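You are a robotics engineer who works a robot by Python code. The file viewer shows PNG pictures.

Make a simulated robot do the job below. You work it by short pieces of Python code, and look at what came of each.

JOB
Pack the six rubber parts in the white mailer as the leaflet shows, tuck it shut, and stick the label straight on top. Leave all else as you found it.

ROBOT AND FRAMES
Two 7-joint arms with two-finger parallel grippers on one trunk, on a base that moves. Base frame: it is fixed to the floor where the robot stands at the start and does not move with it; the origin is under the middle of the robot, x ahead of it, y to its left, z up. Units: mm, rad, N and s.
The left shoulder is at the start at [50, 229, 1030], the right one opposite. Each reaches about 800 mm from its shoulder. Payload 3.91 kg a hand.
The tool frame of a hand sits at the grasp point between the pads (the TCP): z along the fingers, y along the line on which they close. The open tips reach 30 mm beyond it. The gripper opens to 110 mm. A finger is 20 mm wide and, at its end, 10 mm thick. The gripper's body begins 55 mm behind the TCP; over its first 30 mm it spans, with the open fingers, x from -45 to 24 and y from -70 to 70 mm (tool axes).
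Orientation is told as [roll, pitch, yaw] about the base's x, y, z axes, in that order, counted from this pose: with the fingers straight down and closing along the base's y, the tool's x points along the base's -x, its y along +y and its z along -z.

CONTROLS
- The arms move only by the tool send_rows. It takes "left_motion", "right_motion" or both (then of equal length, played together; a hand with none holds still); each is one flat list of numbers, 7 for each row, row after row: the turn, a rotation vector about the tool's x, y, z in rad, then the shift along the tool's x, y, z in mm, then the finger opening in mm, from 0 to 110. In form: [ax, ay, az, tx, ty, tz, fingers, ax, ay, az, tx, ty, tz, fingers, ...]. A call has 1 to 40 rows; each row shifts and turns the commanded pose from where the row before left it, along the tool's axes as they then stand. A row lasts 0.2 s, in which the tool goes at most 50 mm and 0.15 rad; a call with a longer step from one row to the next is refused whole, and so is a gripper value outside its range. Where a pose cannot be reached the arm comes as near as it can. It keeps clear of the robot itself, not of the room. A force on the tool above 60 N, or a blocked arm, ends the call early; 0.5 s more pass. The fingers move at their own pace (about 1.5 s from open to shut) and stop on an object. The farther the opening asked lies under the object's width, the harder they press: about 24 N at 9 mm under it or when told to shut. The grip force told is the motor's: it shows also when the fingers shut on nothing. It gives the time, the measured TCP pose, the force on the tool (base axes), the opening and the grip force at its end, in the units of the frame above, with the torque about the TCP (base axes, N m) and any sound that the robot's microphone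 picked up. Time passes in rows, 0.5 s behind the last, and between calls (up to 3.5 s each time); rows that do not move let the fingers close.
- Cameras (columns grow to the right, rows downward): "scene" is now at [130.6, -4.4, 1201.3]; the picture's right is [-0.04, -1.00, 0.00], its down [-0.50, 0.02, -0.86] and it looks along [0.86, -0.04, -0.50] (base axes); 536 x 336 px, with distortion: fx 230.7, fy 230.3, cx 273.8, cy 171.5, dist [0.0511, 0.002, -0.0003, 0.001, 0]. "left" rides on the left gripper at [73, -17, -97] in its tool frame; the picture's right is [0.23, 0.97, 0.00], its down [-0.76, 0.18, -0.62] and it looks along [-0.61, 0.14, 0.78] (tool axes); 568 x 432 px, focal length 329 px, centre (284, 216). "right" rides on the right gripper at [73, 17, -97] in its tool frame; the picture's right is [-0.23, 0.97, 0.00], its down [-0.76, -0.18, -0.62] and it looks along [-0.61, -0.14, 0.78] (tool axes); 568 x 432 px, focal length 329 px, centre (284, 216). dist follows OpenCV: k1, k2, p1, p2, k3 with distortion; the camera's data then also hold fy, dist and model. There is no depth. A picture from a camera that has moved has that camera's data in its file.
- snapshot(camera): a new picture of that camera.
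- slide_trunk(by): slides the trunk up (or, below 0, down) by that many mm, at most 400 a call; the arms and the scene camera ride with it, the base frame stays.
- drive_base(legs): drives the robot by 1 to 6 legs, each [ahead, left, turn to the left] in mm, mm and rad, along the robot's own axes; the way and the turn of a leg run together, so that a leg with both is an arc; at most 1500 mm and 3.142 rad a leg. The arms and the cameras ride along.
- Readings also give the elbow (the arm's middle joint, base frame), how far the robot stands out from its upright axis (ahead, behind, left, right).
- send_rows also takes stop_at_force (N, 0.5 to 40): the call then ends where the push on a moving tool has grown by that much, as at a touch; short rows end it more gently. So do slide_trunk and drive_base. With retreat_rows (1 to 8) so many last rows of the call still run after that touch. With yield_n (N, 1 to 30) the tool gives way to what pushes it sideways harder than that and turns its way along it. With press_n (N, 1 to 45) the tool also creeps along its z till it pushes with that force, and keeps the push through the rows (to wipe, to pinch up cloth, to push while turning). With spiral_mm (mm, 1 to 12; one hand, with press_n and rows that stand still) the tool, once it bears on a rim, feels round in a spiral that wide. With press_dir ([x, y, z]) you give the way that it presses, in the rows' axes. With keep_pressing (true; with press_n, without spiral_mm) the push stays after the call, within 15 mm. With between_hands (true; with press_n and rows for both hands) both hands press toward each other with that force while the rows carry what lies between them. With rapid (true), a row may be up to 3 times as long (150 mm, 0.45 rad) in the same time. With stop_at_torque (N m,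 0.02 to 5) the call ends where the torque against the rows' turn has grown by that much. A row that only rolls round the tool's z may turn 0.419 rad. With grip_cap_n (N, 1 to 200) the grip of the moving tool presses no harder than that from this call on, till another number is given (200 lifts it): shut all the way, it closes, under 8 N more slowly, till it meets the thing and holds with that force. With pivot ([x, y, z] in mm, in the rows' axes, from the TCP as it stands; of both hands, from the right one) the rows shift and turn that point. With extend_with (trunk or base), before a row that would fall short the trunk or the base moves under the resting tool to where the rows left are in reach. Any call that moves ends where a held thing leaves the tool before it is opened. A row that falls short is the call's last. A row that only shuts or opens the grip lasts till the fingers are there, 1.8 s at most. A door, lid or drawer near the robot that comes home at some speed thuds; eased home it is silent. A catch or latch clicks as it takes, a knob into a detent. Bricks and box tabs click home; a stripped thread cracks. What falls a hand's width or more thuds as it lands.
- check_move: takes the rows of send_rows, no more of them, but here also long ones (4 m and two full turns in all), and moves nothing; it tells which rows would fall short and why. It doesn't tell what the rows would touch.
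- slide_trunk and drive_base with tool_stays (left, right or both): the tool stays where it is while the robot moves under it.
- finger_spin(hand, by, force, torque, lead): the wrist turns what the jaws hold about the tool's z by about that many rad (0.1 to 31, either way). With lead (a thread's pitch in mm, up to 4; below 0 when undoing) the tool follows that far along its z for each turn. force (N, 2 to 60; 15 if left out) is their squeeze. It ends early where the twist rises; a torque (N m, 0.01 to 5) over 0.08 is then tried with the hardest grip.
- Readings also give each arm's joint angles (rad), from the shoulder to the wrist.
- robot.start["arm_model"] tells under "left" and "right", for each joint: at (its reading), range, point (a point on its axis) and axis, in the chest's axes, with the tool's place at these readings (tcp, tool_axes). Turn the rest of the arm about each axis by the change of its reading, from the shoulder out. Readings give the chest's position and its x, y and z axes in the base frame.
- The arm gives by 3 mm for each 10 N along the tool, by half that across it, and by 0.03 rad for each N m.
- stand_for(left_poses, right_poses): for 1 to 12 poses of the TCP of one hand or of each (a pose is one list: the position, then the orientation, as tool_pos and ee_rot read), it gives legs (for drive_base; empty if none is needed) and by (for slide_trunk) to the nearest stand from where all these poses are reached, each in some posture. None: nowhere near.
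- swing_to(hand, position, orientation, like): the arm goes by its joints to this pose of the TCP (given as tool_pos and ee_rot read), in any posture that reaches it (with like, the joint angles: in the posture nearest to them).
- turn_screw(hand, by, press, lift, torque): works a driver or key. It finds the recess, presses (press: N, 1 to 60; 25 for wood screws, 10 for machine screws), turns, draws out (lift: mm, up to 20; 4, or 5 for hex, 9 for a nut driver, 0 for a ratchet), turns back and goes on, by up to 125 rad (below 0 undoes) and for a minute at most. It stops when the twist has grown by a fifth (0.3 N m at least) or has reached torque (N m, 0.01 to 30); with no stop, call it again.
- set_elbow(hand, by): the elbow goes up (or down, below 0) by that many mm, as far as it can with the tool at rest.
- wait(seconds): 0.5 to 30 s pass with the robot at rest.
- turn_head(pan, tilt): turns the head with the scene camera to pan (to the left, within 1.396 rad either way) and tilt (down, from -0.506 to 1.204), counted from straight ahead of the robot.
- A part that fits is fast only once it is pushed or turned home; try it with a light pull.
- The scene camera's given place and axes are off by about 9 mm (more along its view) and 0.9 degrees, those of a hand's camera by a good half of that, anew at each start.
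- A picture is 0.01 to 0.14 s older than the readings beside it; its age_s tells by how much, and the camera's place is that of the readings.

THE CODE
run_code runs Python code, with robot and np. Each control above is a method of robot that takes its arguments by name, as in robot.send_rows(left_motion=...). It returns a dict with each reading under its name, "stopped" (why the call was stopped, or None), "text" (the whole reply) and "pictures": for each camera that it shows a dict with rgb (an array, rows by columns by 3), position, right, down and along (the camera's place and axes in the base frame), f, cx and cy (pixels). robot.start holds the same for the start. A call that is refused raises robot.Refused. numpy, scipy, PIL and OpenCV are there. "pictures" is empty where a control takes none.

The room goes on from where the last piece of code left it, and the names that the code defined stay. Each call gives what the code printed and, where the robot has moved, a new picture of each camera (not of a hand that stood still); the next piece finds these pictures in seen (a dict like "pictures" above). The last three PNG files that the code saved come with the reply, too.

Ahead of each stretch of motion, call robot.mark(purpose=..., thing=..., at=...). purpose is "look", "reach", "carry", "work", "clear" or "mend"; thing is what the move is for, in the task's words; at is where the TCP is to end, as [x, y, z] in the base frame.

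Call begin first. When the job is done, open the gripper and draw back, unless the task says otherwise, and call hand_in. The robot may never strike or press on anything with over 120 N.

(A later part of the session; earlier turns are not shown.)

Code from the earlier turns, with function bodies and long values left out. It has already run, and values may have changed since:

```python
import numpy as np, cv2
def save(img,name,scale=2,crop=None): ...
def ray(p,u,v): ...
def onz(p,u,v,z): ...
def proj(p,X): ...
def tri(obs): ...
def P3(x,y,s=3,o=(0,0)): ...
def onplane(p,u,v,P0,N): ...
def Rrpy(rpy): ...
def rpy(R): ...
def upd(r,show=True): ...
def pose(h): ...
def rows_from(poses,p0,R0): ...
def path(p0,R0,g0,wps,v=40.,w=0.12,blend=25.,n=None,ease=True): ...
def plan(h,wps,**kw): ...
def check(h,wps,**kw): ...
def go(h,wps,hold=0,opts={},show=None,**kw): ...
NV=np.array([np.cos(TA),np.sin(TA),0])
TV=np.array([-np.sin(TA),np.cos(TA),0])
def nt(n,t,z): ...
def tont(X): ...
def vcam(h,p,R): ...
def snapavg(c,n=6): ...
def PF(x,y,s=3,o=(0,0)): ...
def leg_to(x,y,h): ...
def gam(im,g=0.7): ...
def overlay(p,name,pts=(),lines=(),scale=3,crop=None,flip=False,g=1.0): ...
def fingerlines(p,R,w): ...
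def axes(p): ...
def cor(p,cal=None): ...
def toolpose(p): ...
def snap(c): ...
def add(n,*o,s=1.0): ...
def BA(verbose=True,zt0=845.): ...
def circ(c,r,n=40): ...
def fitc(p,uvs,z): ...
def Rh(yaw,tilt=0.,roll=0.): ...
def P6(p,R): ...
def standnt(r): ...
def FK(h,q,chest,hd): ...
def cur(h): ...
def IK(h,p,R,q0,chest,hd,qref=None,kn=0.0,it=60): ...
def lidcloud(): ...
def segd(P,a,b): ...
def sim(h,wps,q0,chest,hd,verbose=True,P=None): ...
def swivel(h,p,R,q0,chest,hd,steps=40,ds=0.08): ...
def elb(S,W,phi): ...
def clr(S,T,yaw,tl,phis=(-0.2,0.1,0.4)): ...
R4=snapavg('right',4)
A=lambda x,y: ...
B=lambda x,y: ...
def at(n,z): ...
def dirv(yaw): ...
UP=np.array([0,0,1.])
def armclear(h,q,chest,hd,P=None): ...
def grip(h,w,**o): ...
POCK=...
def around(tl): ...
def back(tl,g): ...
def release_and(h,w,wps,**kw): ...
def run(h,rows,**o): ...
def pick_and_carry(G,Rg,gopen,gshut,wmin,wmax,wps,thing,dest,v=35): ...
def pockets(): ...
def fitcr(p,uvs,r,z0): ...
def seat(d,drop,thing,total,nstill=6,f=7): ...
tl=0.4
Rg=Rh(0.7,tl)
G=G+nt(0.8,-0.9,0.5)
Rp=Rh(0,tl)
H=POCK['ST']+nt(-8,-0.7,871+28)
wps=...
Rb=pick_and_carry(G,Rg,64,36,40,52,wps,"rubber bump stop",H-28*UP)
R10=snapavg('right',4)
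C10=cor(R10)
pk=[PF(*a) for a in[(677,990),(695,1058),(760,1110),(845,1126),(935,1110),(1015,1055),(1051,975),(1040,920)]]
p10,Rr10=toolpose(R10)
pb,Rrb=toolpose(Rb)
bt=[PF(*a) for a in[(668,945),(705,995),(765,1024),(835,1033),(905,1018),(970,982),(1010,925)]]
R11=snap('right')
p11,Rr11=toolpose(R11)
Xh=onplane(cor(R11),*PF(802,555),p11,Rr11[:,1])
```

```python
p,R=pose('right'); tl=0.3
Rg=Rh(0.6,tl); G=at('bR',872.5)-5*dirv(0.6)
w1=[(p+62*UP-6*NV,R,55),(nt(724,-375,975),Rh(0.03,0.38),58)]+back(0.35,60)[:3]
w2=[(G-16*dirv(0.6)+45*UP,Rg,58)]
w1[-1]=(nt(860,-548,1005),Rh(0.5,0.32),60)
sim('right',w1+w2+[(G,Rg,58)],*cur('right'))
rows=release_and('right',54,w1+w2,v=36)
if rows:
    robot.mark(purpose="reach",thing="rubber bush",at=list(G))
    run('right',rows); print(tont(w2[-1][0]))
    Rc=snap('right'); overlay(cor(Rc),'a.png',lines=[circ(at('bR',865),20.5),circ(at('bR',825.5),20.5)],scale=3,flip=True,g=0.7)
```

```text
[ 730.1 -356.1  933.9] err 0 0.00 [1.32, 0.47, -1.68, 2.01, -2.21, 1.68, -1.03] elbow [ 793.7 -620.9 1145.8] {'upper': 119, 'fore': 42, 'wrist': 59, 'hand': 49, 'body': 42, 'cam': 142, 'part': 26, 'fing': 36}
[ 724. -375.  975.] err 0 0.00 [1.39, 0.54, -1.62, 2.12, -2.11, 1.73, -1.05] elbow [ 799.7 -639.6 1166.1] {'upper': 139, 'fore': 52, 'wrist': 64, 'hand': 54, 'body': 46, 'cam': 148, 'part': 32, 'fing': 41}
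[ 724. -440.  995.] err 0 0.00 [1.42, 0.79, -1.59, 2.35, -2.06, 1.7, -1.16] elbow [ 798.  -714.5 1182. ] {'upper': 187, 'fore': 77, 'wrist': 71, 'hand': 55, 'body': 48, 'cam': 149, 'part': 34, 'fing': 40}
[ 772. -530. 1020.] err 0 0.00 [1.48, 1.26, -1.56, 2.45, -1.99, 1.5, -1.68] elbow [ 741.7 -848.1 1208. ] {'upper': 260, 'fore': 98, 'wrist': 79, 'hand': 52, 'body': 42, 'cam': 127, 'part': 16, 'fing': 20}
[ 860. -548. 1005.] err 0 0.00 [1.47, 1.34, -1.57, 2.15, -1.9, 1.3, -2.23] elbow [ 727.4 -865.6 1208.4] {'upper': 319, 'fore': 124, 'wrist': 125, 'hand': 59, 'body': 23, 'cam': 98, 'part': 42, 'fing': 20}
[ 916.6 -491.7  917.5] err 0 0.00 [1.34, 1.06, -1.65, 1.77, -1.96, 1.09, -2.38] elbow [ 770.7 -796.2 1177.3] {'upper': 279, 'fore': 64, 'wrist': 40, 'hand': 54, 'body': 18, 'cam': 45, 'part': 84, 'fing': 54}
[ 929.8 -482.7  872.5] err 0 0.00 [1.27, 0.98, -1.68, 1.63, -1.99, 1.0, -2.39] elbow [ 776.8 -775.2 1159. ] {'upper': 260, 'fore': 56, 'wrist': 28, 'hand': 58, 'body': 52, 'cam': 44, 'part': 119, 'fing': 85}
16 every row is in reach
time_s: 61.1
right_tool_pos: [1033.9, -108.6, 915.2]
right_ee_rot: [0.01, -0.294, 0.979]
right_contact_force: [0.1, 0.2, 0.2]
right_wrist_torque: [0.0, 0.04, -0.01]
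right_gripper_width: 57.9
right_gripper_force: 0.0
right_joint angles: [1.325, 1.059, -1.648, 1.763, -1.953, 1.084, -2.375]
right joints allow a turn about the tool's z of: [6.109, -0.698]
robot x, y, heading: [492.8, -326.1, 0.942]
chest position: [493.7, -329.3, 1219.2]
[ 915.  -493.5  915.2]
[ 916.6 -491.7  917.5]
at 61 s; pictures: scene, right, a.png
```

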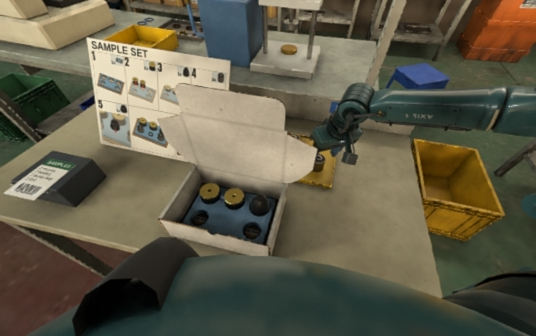

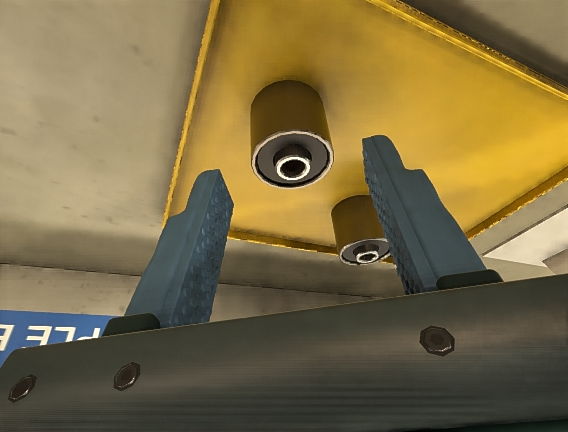

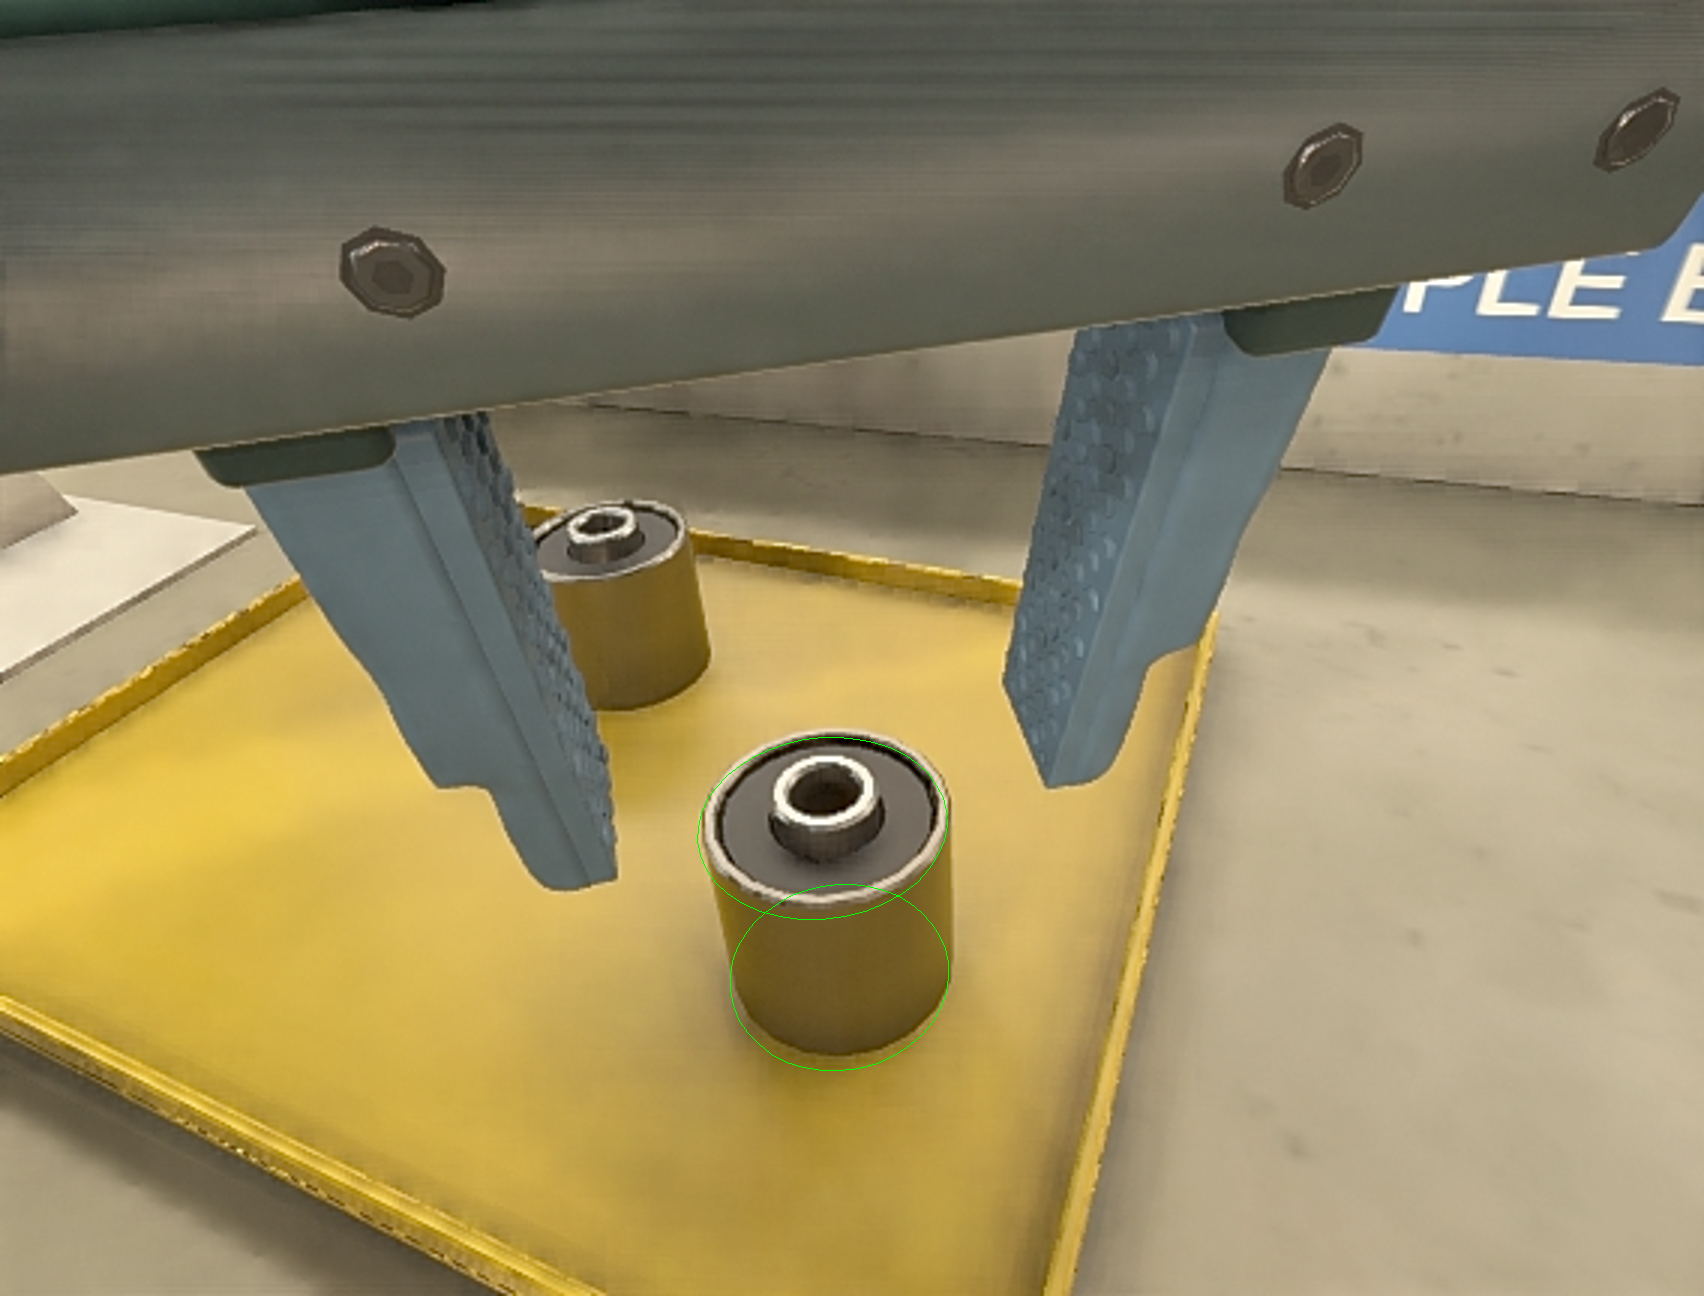

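```python
G=G+2*dirv(0.6)+0.5*UP; Rp=Rh(0,tl); H=POCK['B1']+nt(-5,0,872.5+28)
wps=[(G+50*UP-5*dirv(0.6),Rg,None),(nt(905,-530,975),Rh(0.55,tl),None),(nt(850,-555,1010),Rh(0.45,tl),None)]+around(tl)[2:]+[(nt(688,-320,970),Rp,None),(H+48*UP-4*TV,Rp,None),(H,Rp,None)]
sim('right',wps,*cur('right'))
Rb=pick_and_carry(G,Rg,56,30,34,44,wps,"rubber bush",H-28*UP)
R12=snapavg('right',4); C12=cor(R12)
overlay(C12,'a.png',lines=pockets(),scale=3,flip=True,g=0.6)
```

```text
[ 927.3 -484.4  923. ] err 0 0.00 [1.35, 1.03, -1.64, 1.72, -1.93, 1.1, -2.4] elbow [ 774.8 -787.6 1178.3] {'upper': 274, 'fore': 72, 'wrist': 45, 'hand': 65, 'body': 56, 'cam': 44, 'part': 116, 'fing': 90}
[ 905. -530.  975.] err 0 0.00 [1.43, 1.21, -1.6, 1.92, -1.89, 1.21, -2.37] elbow [ 749.6 -836.8 1200.2] {'upper': 293, 'fore': 89, 'wrist': 68, 'hand': 68, 'body': 42, 'cam': 57, 'part': 107, 'fing': 77}
[ 850. -555. 1010.] err 0 0.00 [1.48, 1.35, -1.57, 2.18, -1.88, 1.33, -2.17] elbow [ 724.  -869.9 1211.3] {'upper': 317, 'fore': 122, 'wrist': 111, 'hand': 71, 'body': 31, 'cam': 85, 'part': 81, 'fing': 55}
[ 772. -530. 1020.] err 0 0.00 [1.49, 1.25, -1.56, 2.42, -1.93, 1.5, -1.71] elbow [ 743.4 -846.2 1210.4] {'upper': 314, 'fore': 124, 'wrist': 120, 'hand': 61, 'body': 28, 'cam': 106, 'part': 36, 'fing': 21}
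[ 724. -440.  995.] err 0 0.00 [1.44, 0.8, -1.6, 2.32, -2.0, 1.66, -1.19] elbow [ 797.9 -717.9 1187.7] {'upper': 228, 'fore': 88, 'wrist': 68, 'hand': 49, 'body': 39, 'cam': 125, 'part': 17, 'fing': 22}
[ 688. -320.  970.] err 0 0.00 [1.39, 0.33, -1.61, 1.96, -2.02, 1.72, -0.97] elbow [ 787.9 -576.8 1163.6] {'upper': 104, 'fore': 47, 'wrist': 71, 'hand': 58, 'body': 52, 'cam': 154, 'part': 43, 'fing': 51}
[ 669.5 -222.8  948.5] err 0 0.00 [1.36, 0.03, -1.63, 1.56, -2.04, 1.66, -1.05] elbow [ 746.  -491.7 1153.1] {'upper': 41, 'fore': 31, 'wrist': 95, 'hand': 91, 'body': 87, 'cam': 186, 'part': 79, 'fing': 89}
[ 669.5 -218.8  900.5] err 0 0.00 [1.29, 0.0, -1.69, 1.48, -2.11, 1.57, -1.06] elbow [ 736.7 -488.8 1129.9] {'upper': 40, 'fore': 31, 'wrist': 104, 'hand': 103, 'body': 97, 'cam': 199, 'part': 91, 'fing': 102}
at [ 931.4 -481.8  871.3] want [ 931.4 -481.6  873. ] [-0.4, -0.2, 0.8]
21 every row is in reach
grip 40.5 23.8 [2.3, 0.6, 0.8] None
time_s: 67.8
right_tool_pos: [698.3, 50.1, 901.1]
right_ee_rot: [-0.003, -0.293, 0.399]
right_contact_force: [0.2, 0.0, -2.1]
right_wrist_torque: [0.03, 0.01, 0.02]
right_gripper_width: 40.5
right_gripper_force: 23.8
right_joint angles: [1.307, -0.002, -1.702, 1.487, -2.082, 1.569, -1.052]
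right joints allow a turn about the tool's z of: [4.538, -2.094]
robot x, y, heading: [492.8, -326.1, 0.942]
chest position: [493.7, -328.6, 1214.0]
[ 669.5 -218.8  900.5] [ 664.9 -219.1  901.1] {'upper': 37, 'fore': 33, 'wrist': 106, 'hand': 106, 'body': 100, 'cam': 201, 'part': 94, 'fing': 105}
at 68 s; pictures: scene, right, a.png
```

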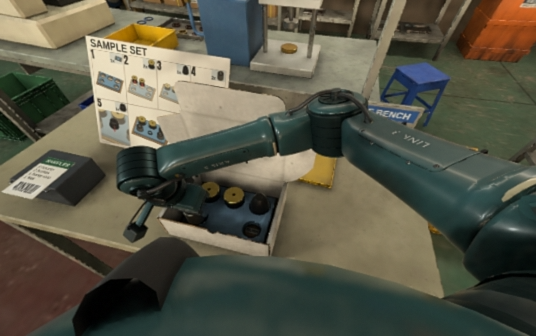

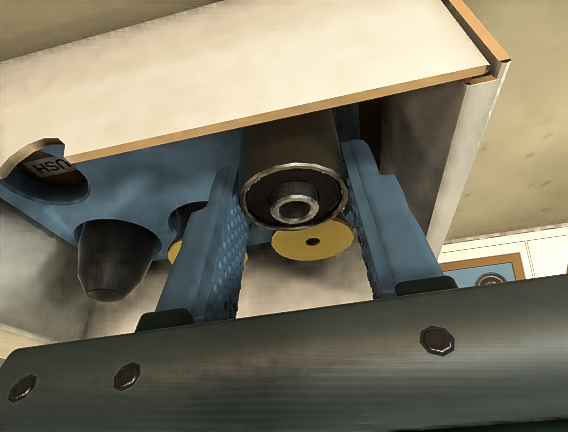

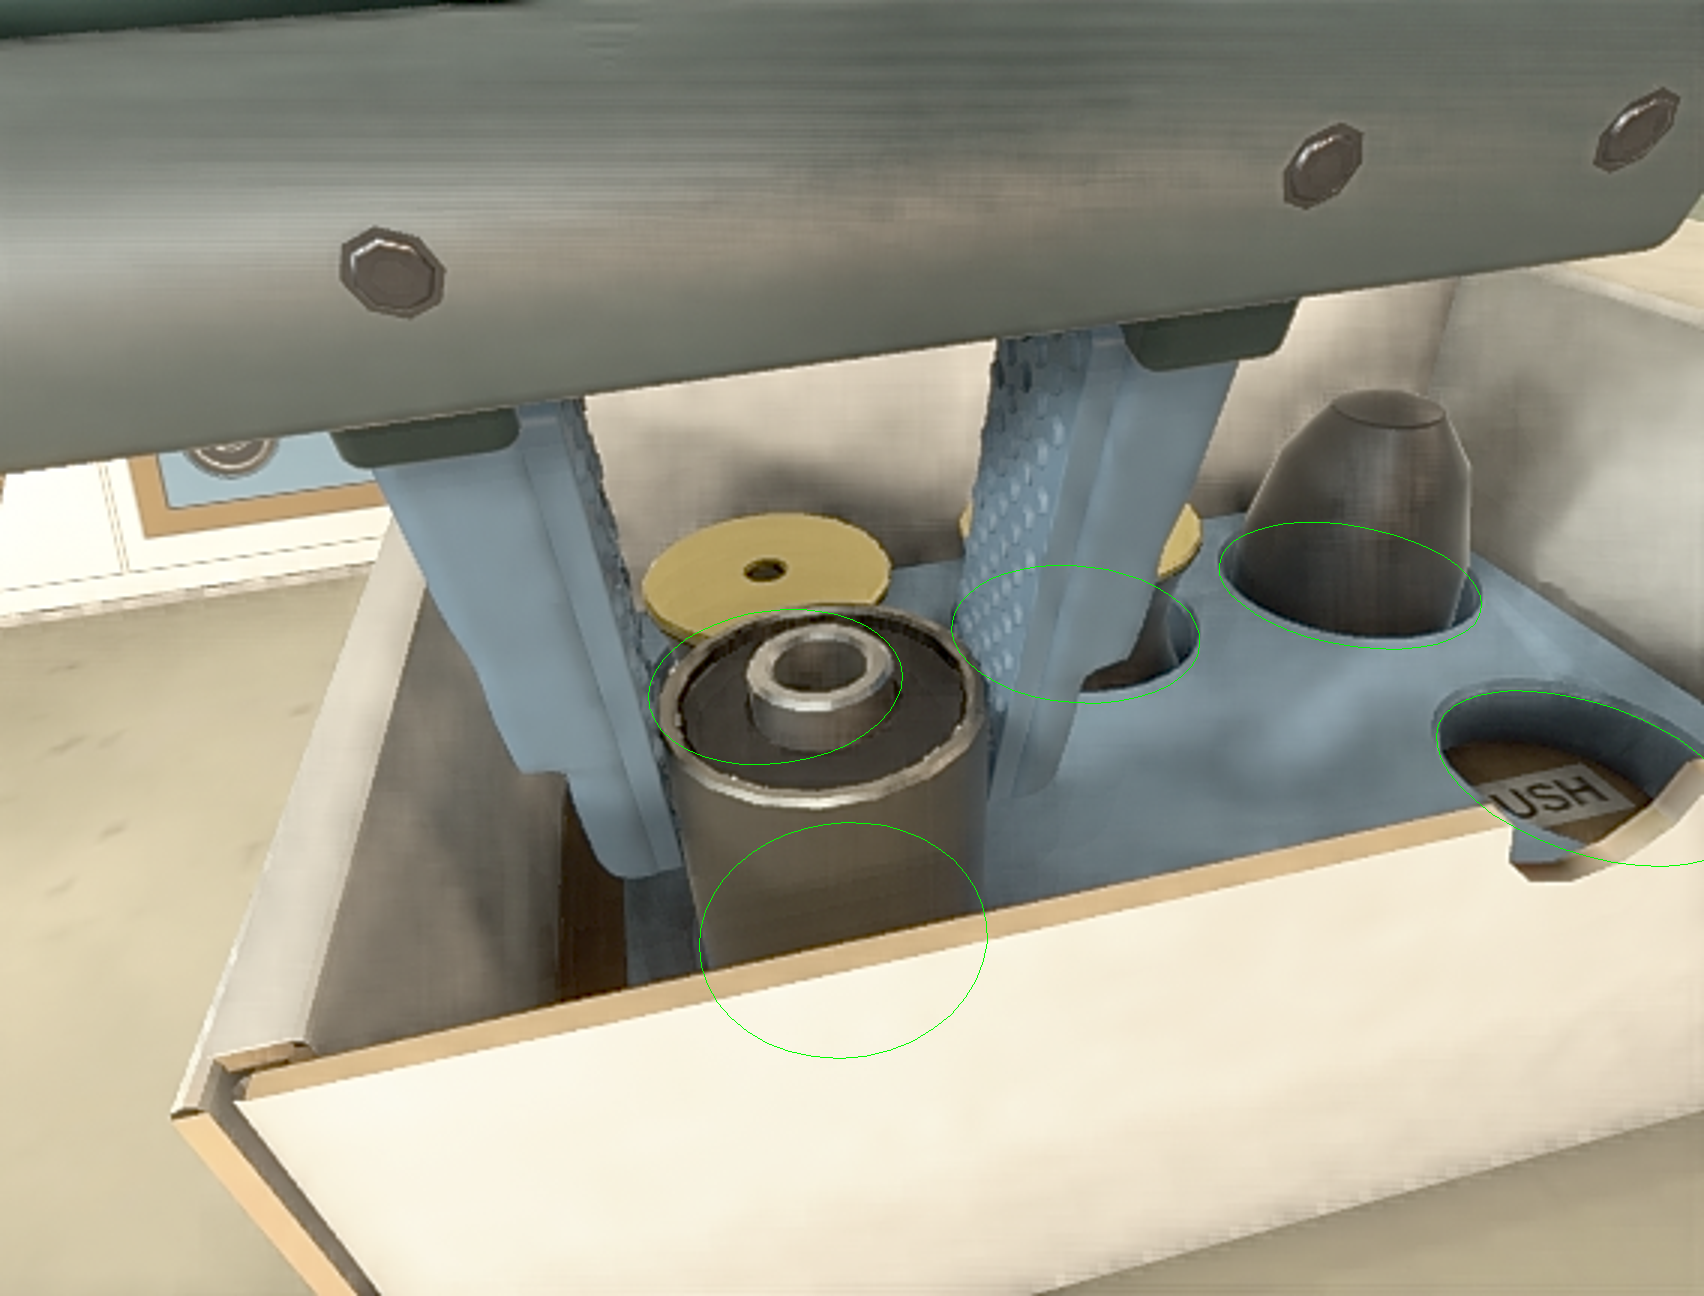

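```python
def show(n,p,pts,z=840.2,s=3,o=(0,0)):
    c,r_,e_=fitc(cor(p),[PF(x,y,s,o) for x,y in pts],z); print(n,tont(c),round(2*r_,1),e_); return tont(c),r_
save(gam(R4['rgb'][::-1,::-1],0.6),'a.png',8,(15,295,245,432))
save(gam(R12['rgb'][::-1,::-1],0.6),'b.png',9,(380,120,568,310))
p12,Rr12=toolpose(R12); print('tool',tont(p12))
Xh=onplane(C12,*PF(820,663),p12,Rr12[:,1]); print('tube top',Rr12.T@(Xh-p12),tont(Xh))
tp=[(658,715),(690,775),(745,802),(810,810),(890,795),(955,755),(987,695),(955,630),(840,603),(720,632)]
for z in(Xh[2]-4,Xh[2]-5): show('sleeve',R12,tp,z)
print('M1 hole',tont(onz(C12,*PF(765,570),865)),'stop top',tont(onz(C12,*PF(1388,409),880)))
for uv in[(625,880),(629,985)]: print('ins left',tont(onz(C12,*PF(*uv),840.2)))
for uv in[(235,1100),(1510,827),(250,1072),(1480,805),(172,1113),(305,1042)]: print('front wall',tont(onz(C12,*PF(*uv),897)))
```

```text
tool [ 665.3 -217.8  900.9]
tube top [-0.7  0.   2.7] [ 666.8 -217.8  898.4]
sleeve [ 666.3 -217.8  894.4] 40.1 [-0.   0.1  0.2  0.2 -0.1 -0.5 -0.2  0.8 -0.3 -0.2]
sleeve [ 667.6 -218.   893.4] 40.6 [-0.   0.1  0.2  0.2 -0.1 -0.5 -0.2  0.8 -0.3 -0.2]
M1 hole [ 747.  -219.4  865. ] stop top [ 748.  -358.3  880. ]
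ins left [ 693.7 -184.7  840.2]
ins left [ 672.1 -184.7  840.2]
front wall [ 624.9 -162.7  897. ]
front wall [ 624.2 -276.1  897. ]
front wall [ 627.2 -163.2  897. ]
front wall [ 627.4 -275.5  897. ]
front wall [ 625.  -158.1  897. ]
front wall [ 629. -167.  897.]
at 68 s; pictures: a.png, b.png
```

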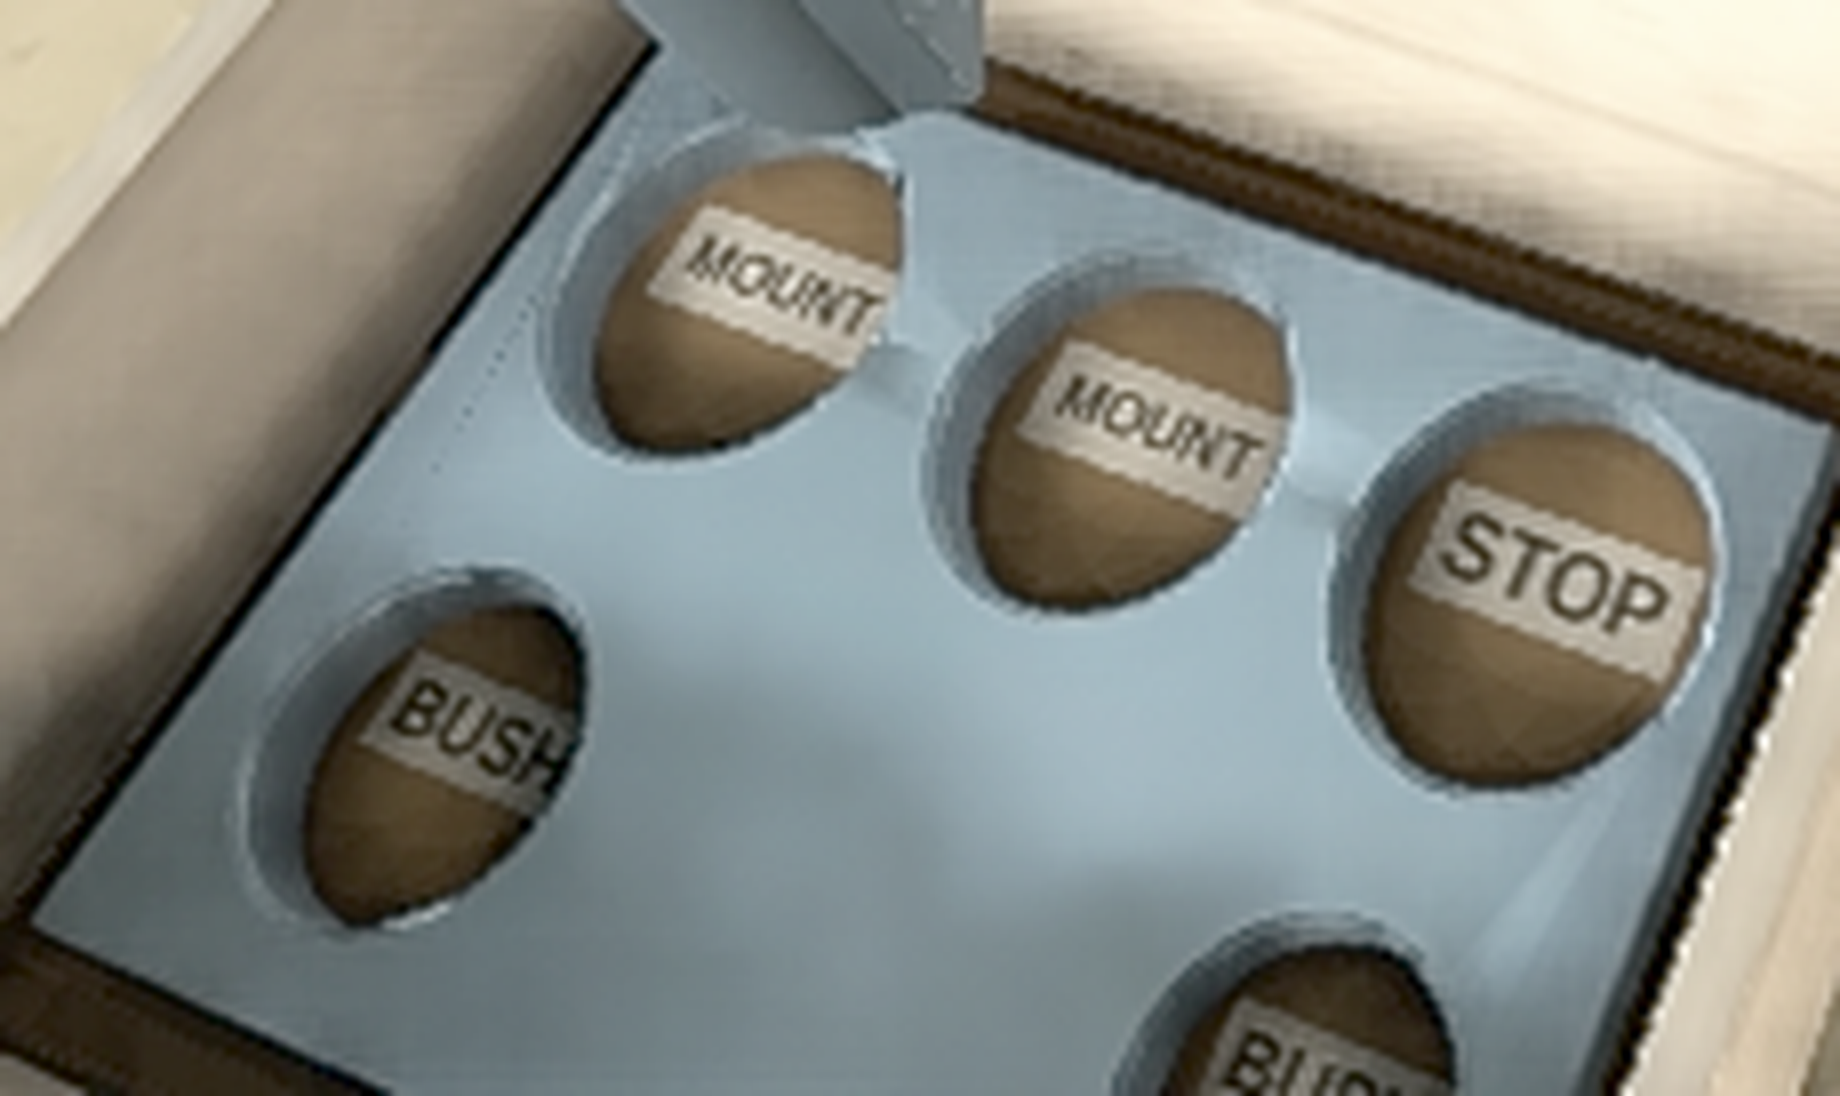

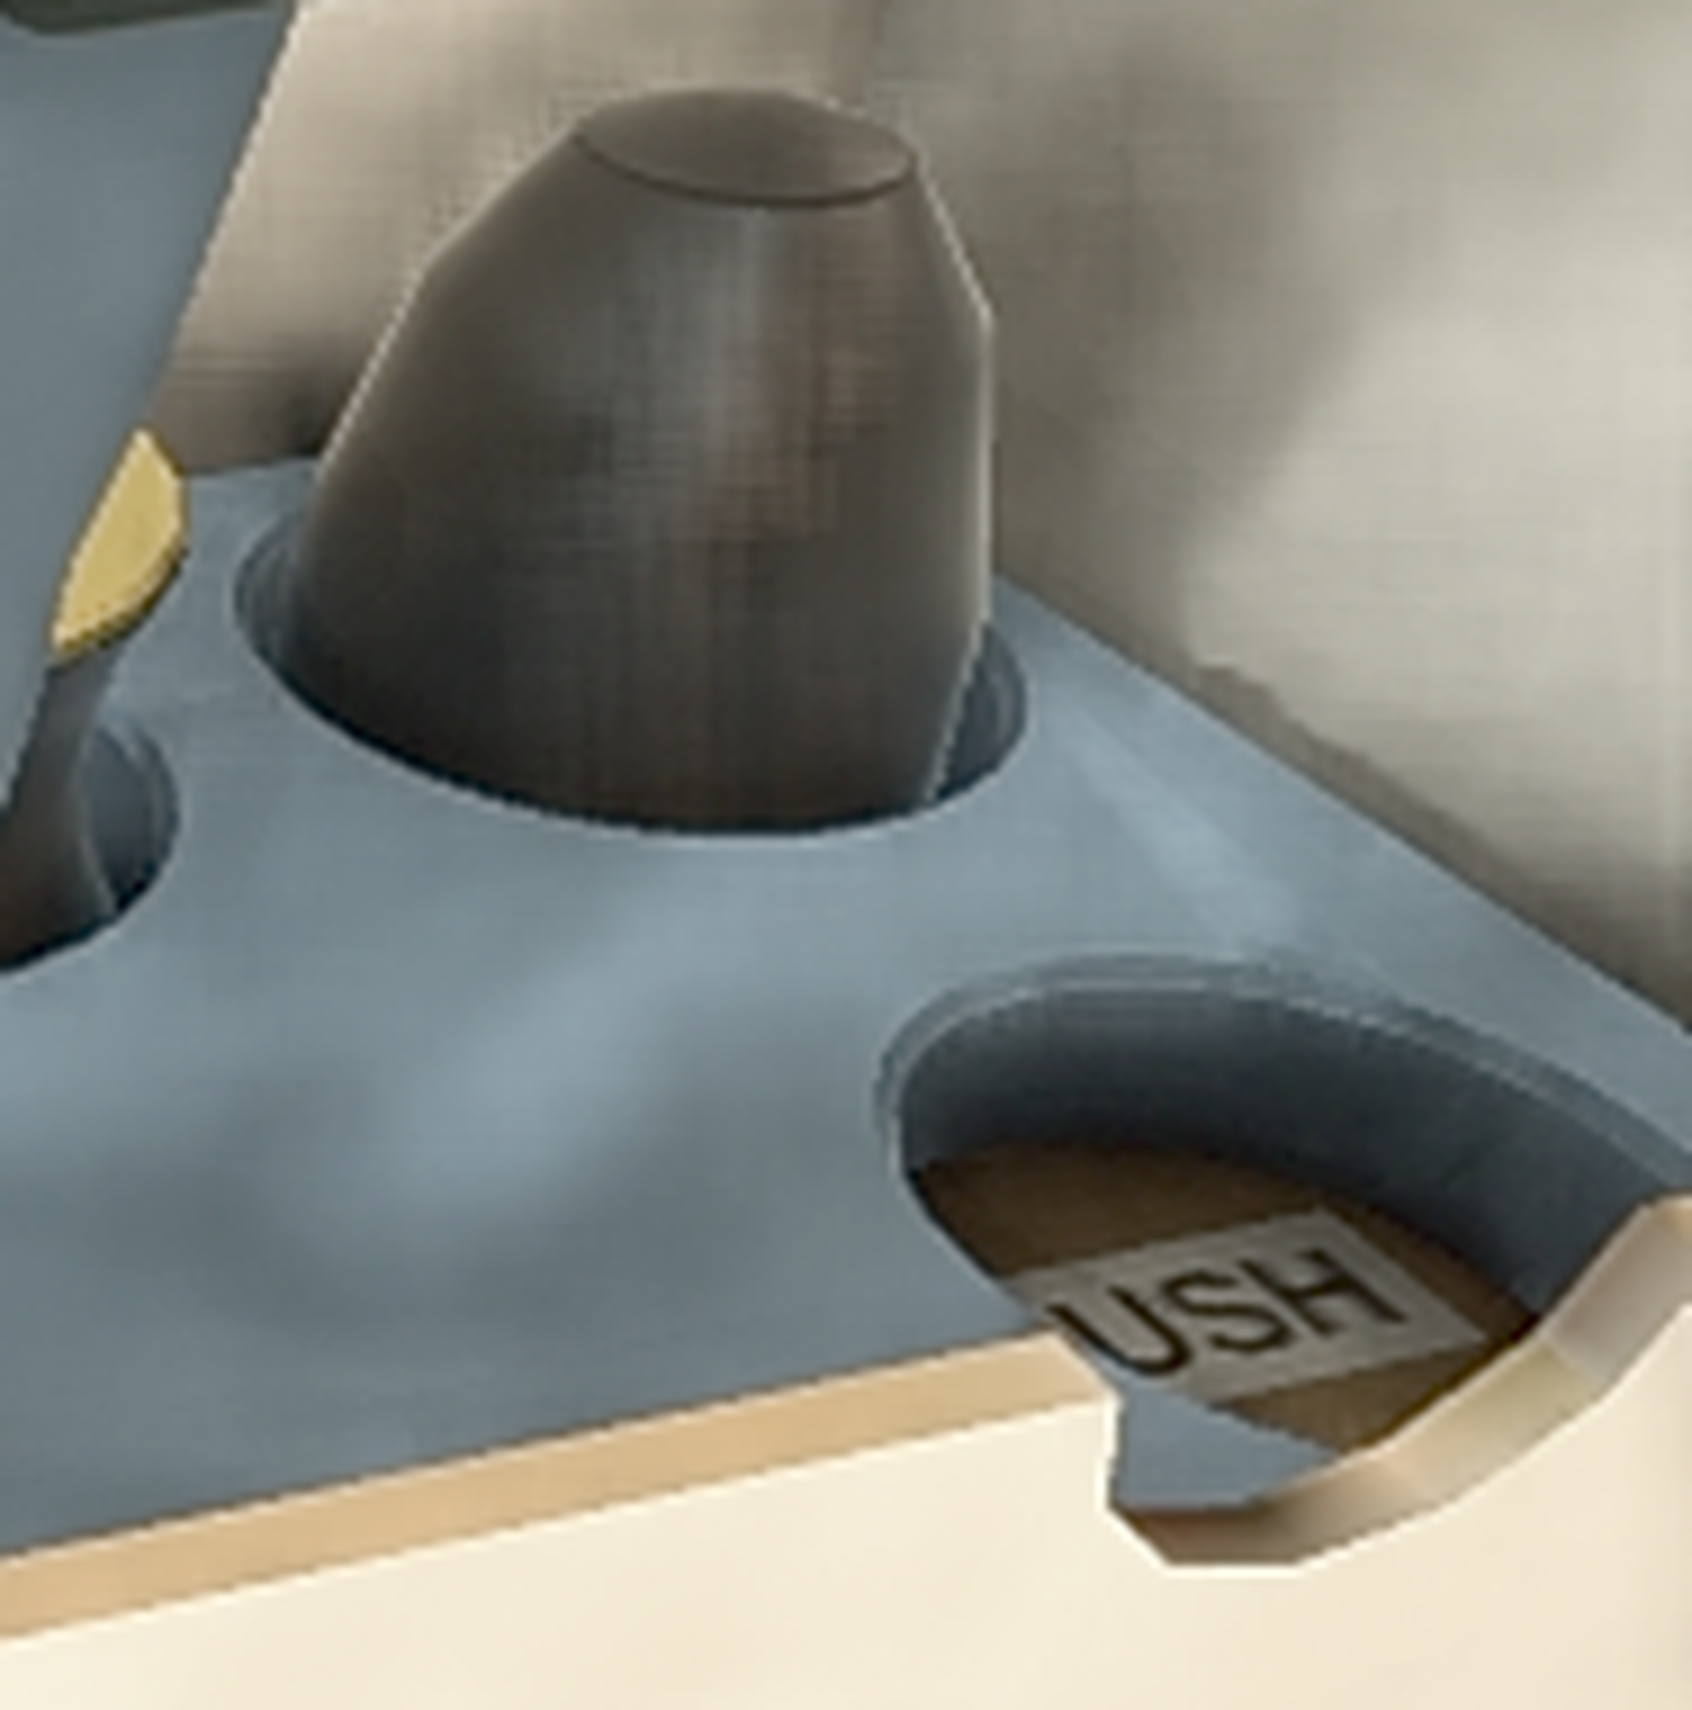

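```python
o4=(15,295)
for n,pts in[('M1',[(535,330),(580,200),(690,130),(905,190),(880,340),(780,440),(670,465),(570,420)]),('M2',[(920,465),(985,330),(1130,248),(1260,285),(1302,390),(1240,545),(1080,618),(960,565)]),
  ('ST',[(1326,610),(1385,460),(1540,380),(1680,450),(1727,570),(1665,725),(1510,797),(1380,745)]),('B1',[(230,810),(290,660),(450,560),(560,590),(598,690),(545,830),(440,920),(350,940),(265,900)]),('B2',[(1112,1090),(1180,975),(1310,908),(1420,950),(1460,1060)])]:
    show(n,R4,pts,840.2,8,o4)
print([tont(onz(cor(R4),*PF(x,y,8,o4),840.2)) for x,y in[(30,920),(390,1093),(1832,428),(655,45)]])
o=(380,120)
for z in(840.2,842,844):
    print(z)
    show('ST',R12,[(232,595),(275,525),(290,675),(470,795),(740,845),(940,805),(1028,705),(1000,635)],z,9,o)
    show('B2',R12,[(868,1105),(930,995),(1130,950),(1380,1000),(1640,1130),(900,1190),(1020,1320),(1330,1462)],z,9,o)
    print(tont(onz(C12,*PF(765,570),z+24.8)),tont(onz(C12,*PF(625,880),z)),tont(onz(C12,*PF(1690,1030,9,o),z)),tont(onz(C12,*PF(1000,572,9,o),z)))
```

```text
M1 [ 741.4 -218.9  840.2] 55.4 [-0.3  1.6 -0.7 -0.6  0.2  1.  -0.2 -1.2]
M2 [ 741.5 -287.2  840.2] 54.0 [ 0.9 -0.  -0.2 -0.1  0.   0.6 -0.4 -0.7]
ST [ 741.5 -354.7  840.2] 56.1 [ 0.2  0.5  0.1 -1.2  0.5  0.7 -0.3 -0.7]
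B1 [ 673.9 -219.2  840.2] 47.4 [-0.2  0.6  0.3 -0.6 -0.3  0.4  0.6 -0.  -0.9]
B2 [ 674.4 -354.   840.2] 45.0 [ 0.2 -0.2 -0.   0.3 -0.2]
[array([ 640. , -185.7,  840.2]), array([ 639.4, -244.4,  840.2]), array([ 775. , -387.9,  840.2]), array([ 769.4, -184.2,  840.2])]
840.2
ST [ 746.2 -357.3  840.2] 57.3 [ 0.6  0.2 -1.2  0.3  0.6 -0.3 -0.1  0. ]
B2 [ 677.5 -356.5  840.2] 47.7 [-0.3  0.   0.6 -0.1 -0.4 -0.4  0.2  0.4]
[ 747.  -219.4  865. ] [ 693.7 -184.7  840.2] [ 683.9 -391.1  840.2] [ 745.6 -391.2  840.2]
842
ST [ 743.7 -355.1  842. ] 56.4 [ 0.6  0.2 -1.2  0.3  0.6 -0.3 -0.1  0. ]
B2 [ 676.  -354.4  842. ] 47.0 [-0.3  0.   0.6 -0.1 -0.4 -0.4  0.2  0.3]
[ 743.9 -219.1  866.8] [ 691.9 -185.   842. ] [ 682.3 -388.5  842. ] [ 743.2 -388.6  842. ]
844
ST [ 741.  -352.7  844. ] 55.6 [ 0.5  0.2 -1.2  0.3  0.6 -0.3 -0.1  0. ]
B2 [ 674.4 -352.   844. ] 46.3 [-0.3  0.   0.6 -0.1 -0.4 -0.4  0.2  0.3]
[ 740.6 -218.8  868.8] [ 690.  -185.3  844. ] [ 680.6 -385.6  844. ] [ 740.5 -385.7  844. ]
at 68 s; pictures: none, as the robot has not moved
```

```python
seat(nt(9.0,-0.7,0),0.5,"rubber bush",27,nstill=8)
R13=snap('right')
save(gam(R13['rgb'][::-1,::-1],0.6),'a.png',2)
```

```text
time_s: 70.3
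right_tool_pos: [708.0, 54.1, 879.4]
right_ee_rot: [-0.003, -0.293, 0.397]
right_contact_force: [-0.3, 0.0, -2.0]
right_mean force: [-1.39, 0.12, 0.38]
right_wrist_torque: [0.04, 0.05, 0.02]
right_gripper_width: 40.5
right_gripper_force: 24.5
right_joint angles: [1.279, 0.005, -1.728, 1.447, -2.105, 1.524, -1.075]
right joints allow a turn about the tool's z of: [4.538, -1.92]
robot x, y, heading: [492.8, -326.1, 0.942]
chest position: [493.7, -328.6, 1214.0]
went [ 10.5   0.  -21.7] [ 675.4 -219.1  879.4] None torque nt [56. 31. 20.]
at 70 s; pictures: scene, right, a.png
```

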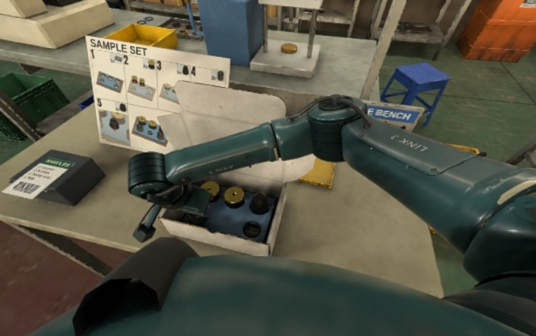

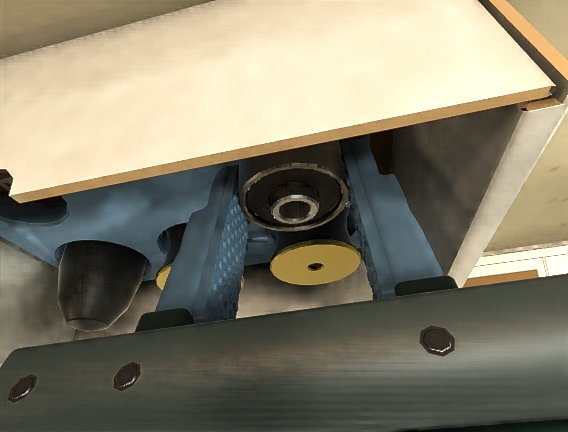

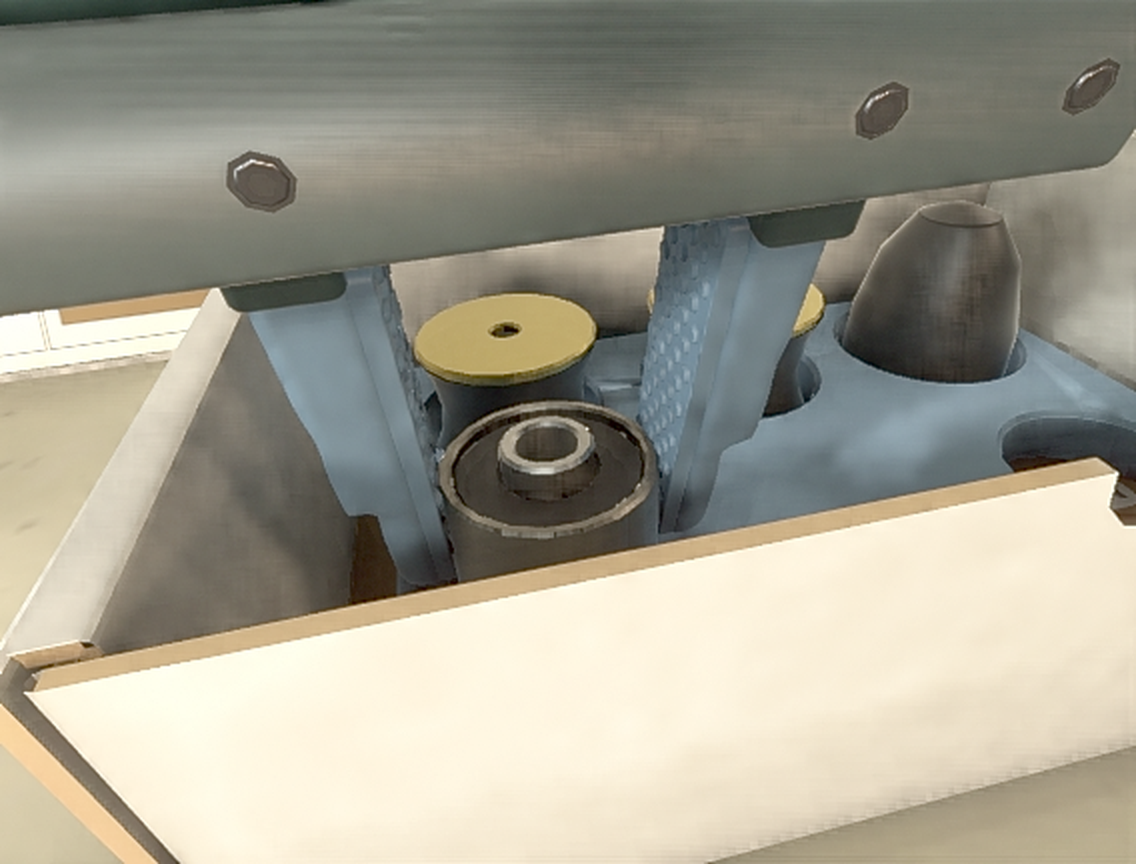

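```python
seat(nt(-0.7,0,0),1.5,"rubber bush",6,nstill=2)
R13=snap('right')
save(gam(R13['rgb'][::-1,::-1],0.6),'a.png',2)
p_,R_=toolpose(R13); print('tube top',tont(onplane(cor(R13),*PF(820,665),p_,R_[:,1])),'M1',tont(onz(cor(R13),*PF(505,329,2),865)))
```

```text
time_s: 71.5
right_tool_pos: [706.1, 53.5, 873.9]
right_ee_rot: [-0.003, -0.302, 0.398]
right_contact_force: [0.5, -1.4, 6.5]
right_mean force: [-0.07, -1.84, 8.16]
right_wrist_torque: [0.05, -0.18, -0.05]
right_gripper_width: 40.5
right_gripper_force: 23.9
right_joint angles: [1.272, 0.0, -1.738, 1.442, -2.117, 1.518, -1.068]
right joints allow a turn about the tool's z of: [4.538, -1.92]
robot x, y, heading: [492.8, -326.1, 0.942]
chest position: [492.9, -329.6, 1213.7]
went [-2.   0.2 -5.5] [ 673.4 -219.   873.9] None torque nt [ -22.2 -185.5  -50. ]
tube top [ 674.5 -219.6  871.9] M1 [ 737.6 -220.   865. ]
at 72 s; pictures: scene, right, a.png
```

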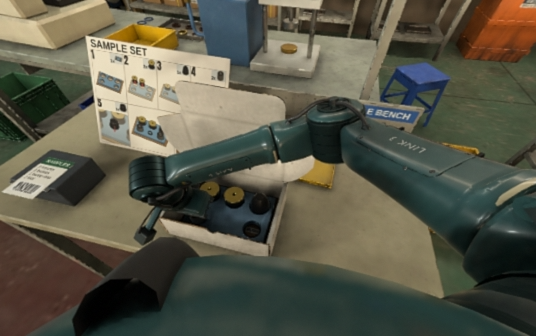

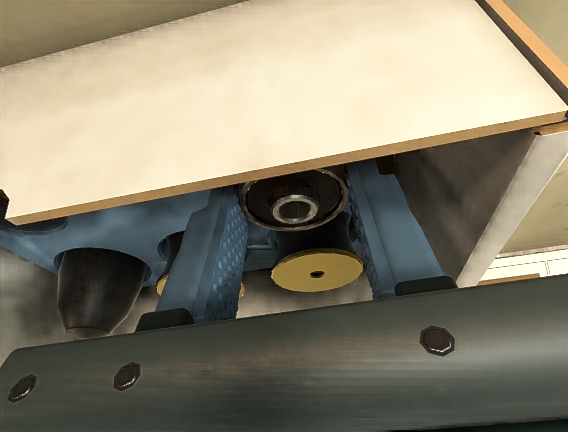

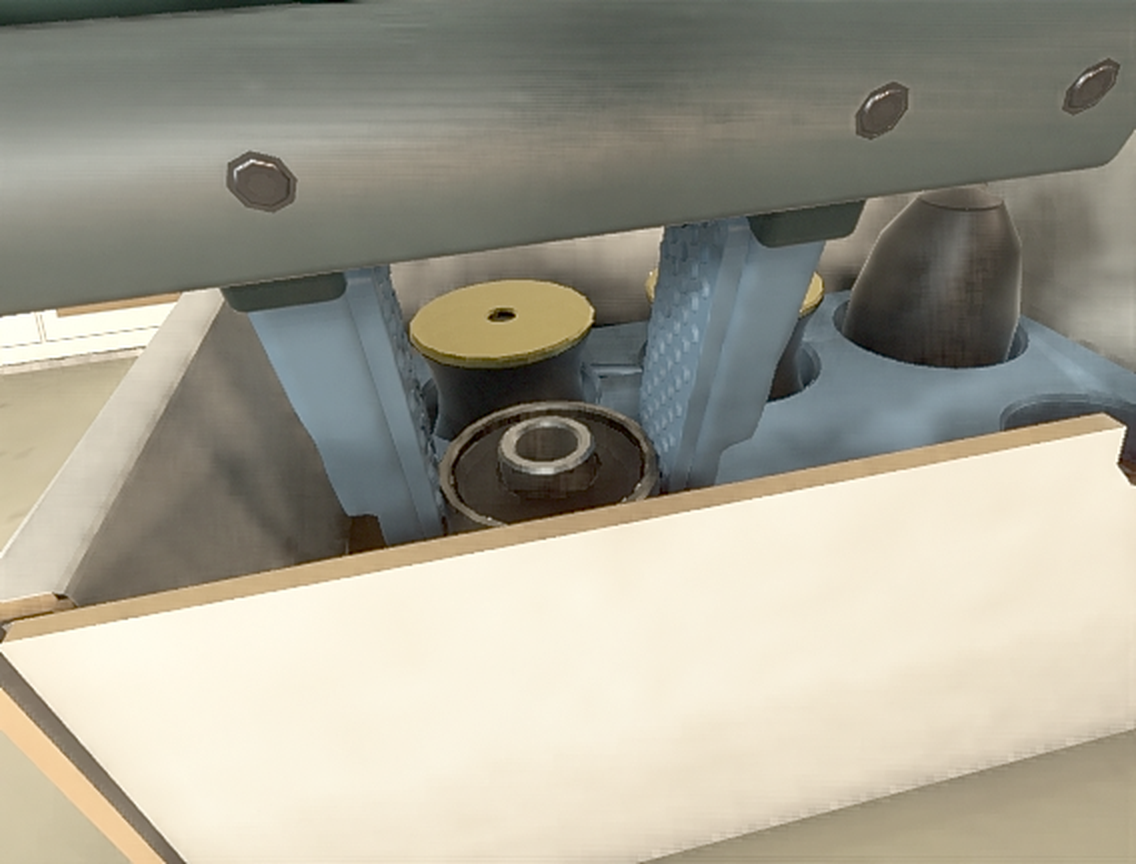

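```python
p,R=pose('right'); tl=0.3
Rg=Rh(0.6,tl); G=at('bM',873)-4*dirv(0.6)
w1=[(p+60*UP,R,50),(nt(688,-320,970),Rh(0,tl),56)]+back(tl,58)[:2]+[(nt(858,-548,1010),Rh(0.45,tl),58)]
w2=[(nt(945,-480,975),Rh(0.55,tl),58),(G-16*dirv(0.6)+45*UP,Rg,58)]
sim('right',w1+w2+[(G,Rg,58)],*cur('right'))
rows=release_and('right',48,w1+w2,v=38)
if rows:
    robot.mark(purpose="reach",thing="second rubber bush",at=list(G))
    run('right',rows); print(tont(w2[-1][0]))
    Rc=snap('right'); overlay(cor(Rc),'a.png',lines=[circ(at('bM',865),20.5),circ(at('bM',825.5),20.5),circ(at('bo',846),14),circ(at('bo',825),17.5)],scale=3,flip=True,g=0.7)
```

```text
[ 673.4 -219.   933.9] err 0 0.00 [1.37, 0.02, -1.66, 1.52, -2.03, 1.62, -1.07] elbow [ 743.9 -489.4 1149. ] {'upper': 39, 'fore': 30, 'wrist': 100, 'hand': 99, 'body': 94, 'cam': 195, 'part': 87, 'fing': 97}
[ 688. -320.  970.] err 0 0.00 [1.42, 0.33, -1.62, 1.96, -1.99, 1.7, -0.97] elbow [ 788.4 -576.3 1167. ] {'upper': 59, 'fore': 30, 'wrist': 90, 'hand': 85, 'body': 81, 'cam': 180, 'part': 72, 'fing': 83}
[ 724. -440.  995.] err 0 0.00 [1.47, 0.8, -1.62, 2.32, -1.98, 1.65, -1.18] elbow [ 797.7 -717.8 1190.2] {'upper': 133, 'fore': 57, 'wrist': 68, 'hand': 56, 'body': 47, 'cam': 146, 'part': 35, 'fing': 41}
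[ 772. -530. 1020.] err 0 0.00 [1.54, 1.26, -1.59, 2.42, -1.91, 1.5, -1.71] elbow [ 742.6 -846.2 1209.6] {'upper': 263, 'fore': 92, 'wrist': 73, 'hand': 49, 'body': 39, 'cam': 125, 'part': 17, 'fing': 21}
[ 858. -548. 1010.] err 0 0.00 [1.52, 1.32, -1.6, 2.14, -1.86, 1.34, -2.18] elbow [ 729.7 -862.4 1208.7] {'upper': 317, 'fore': 121, 'wrist': 124, 'hand': 59, 'body': 25, 'cam': 96, 'part': 42, 'fing': 20}
[ 945. -480.  975.] err 0 0.00 [1.47, 1.02, -1.62, 1.69, -1.84, 1.22, -2.42] elbow [ 778.4 -782.9 1195. ] {'upper': 275, 'fore': 102, 'wrist': 76, 'hand': 66, 'body': 35, 'cam': 46, 'part': 89, 'fing': 60}
[ 990.8 -401.4  918. ] err 0 0.00 [1.38, 0.69, -1.63, 1.25, -1.82, 1.1, -2.56] elbow [ 799.  -687.9 1165.6] {'upper': 193, 'fore': 92, 'wrist': 67, 'hand': 96, 'body': 89, 'cam': 45, 'part': 147, 'fing': 123}
[1004.  -392.4  873. ] err 0 0.00 [1.31, 0.6, -1.64, 1.07, -1.81, 1.01, -2.64] elbow [ 795.7 -661.6 1142.9] {'upper': 159, 'fore': 76, 'wrist': 84, 'hand': 114, 'body': 125, 'cam': 77, 'part': 182, 'fing': 158}
21 every row is in reach
time_s: 76.5
right_tool_pos: [1070.9, 3.5, 915.5]
right_ee_rot: [0.001, -0.287, 0.989]
right_contact_force: [0.0, 0.8, 0.5]
right_wrist_torque: [-0.01, 0.01, 0.0]
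right_gripper_width: 57.3
right_gripper_force: 0.0
right_joint angles: [1.377, 0.696, -1.623, 1.243, -1.81, 1.107, -2.578]
right joints allow a turn about the tool's z of: [5.76, -0.349]
robot x, y, heading: [492.8, -326.1, 0.942]
chest position: [492.8, -328.6, 1213.2]
[ 991.8 -403.9  915.5]
[ 990.8 -401.4  918. ]
at 77 s; pictures: scene, right, a.png
```

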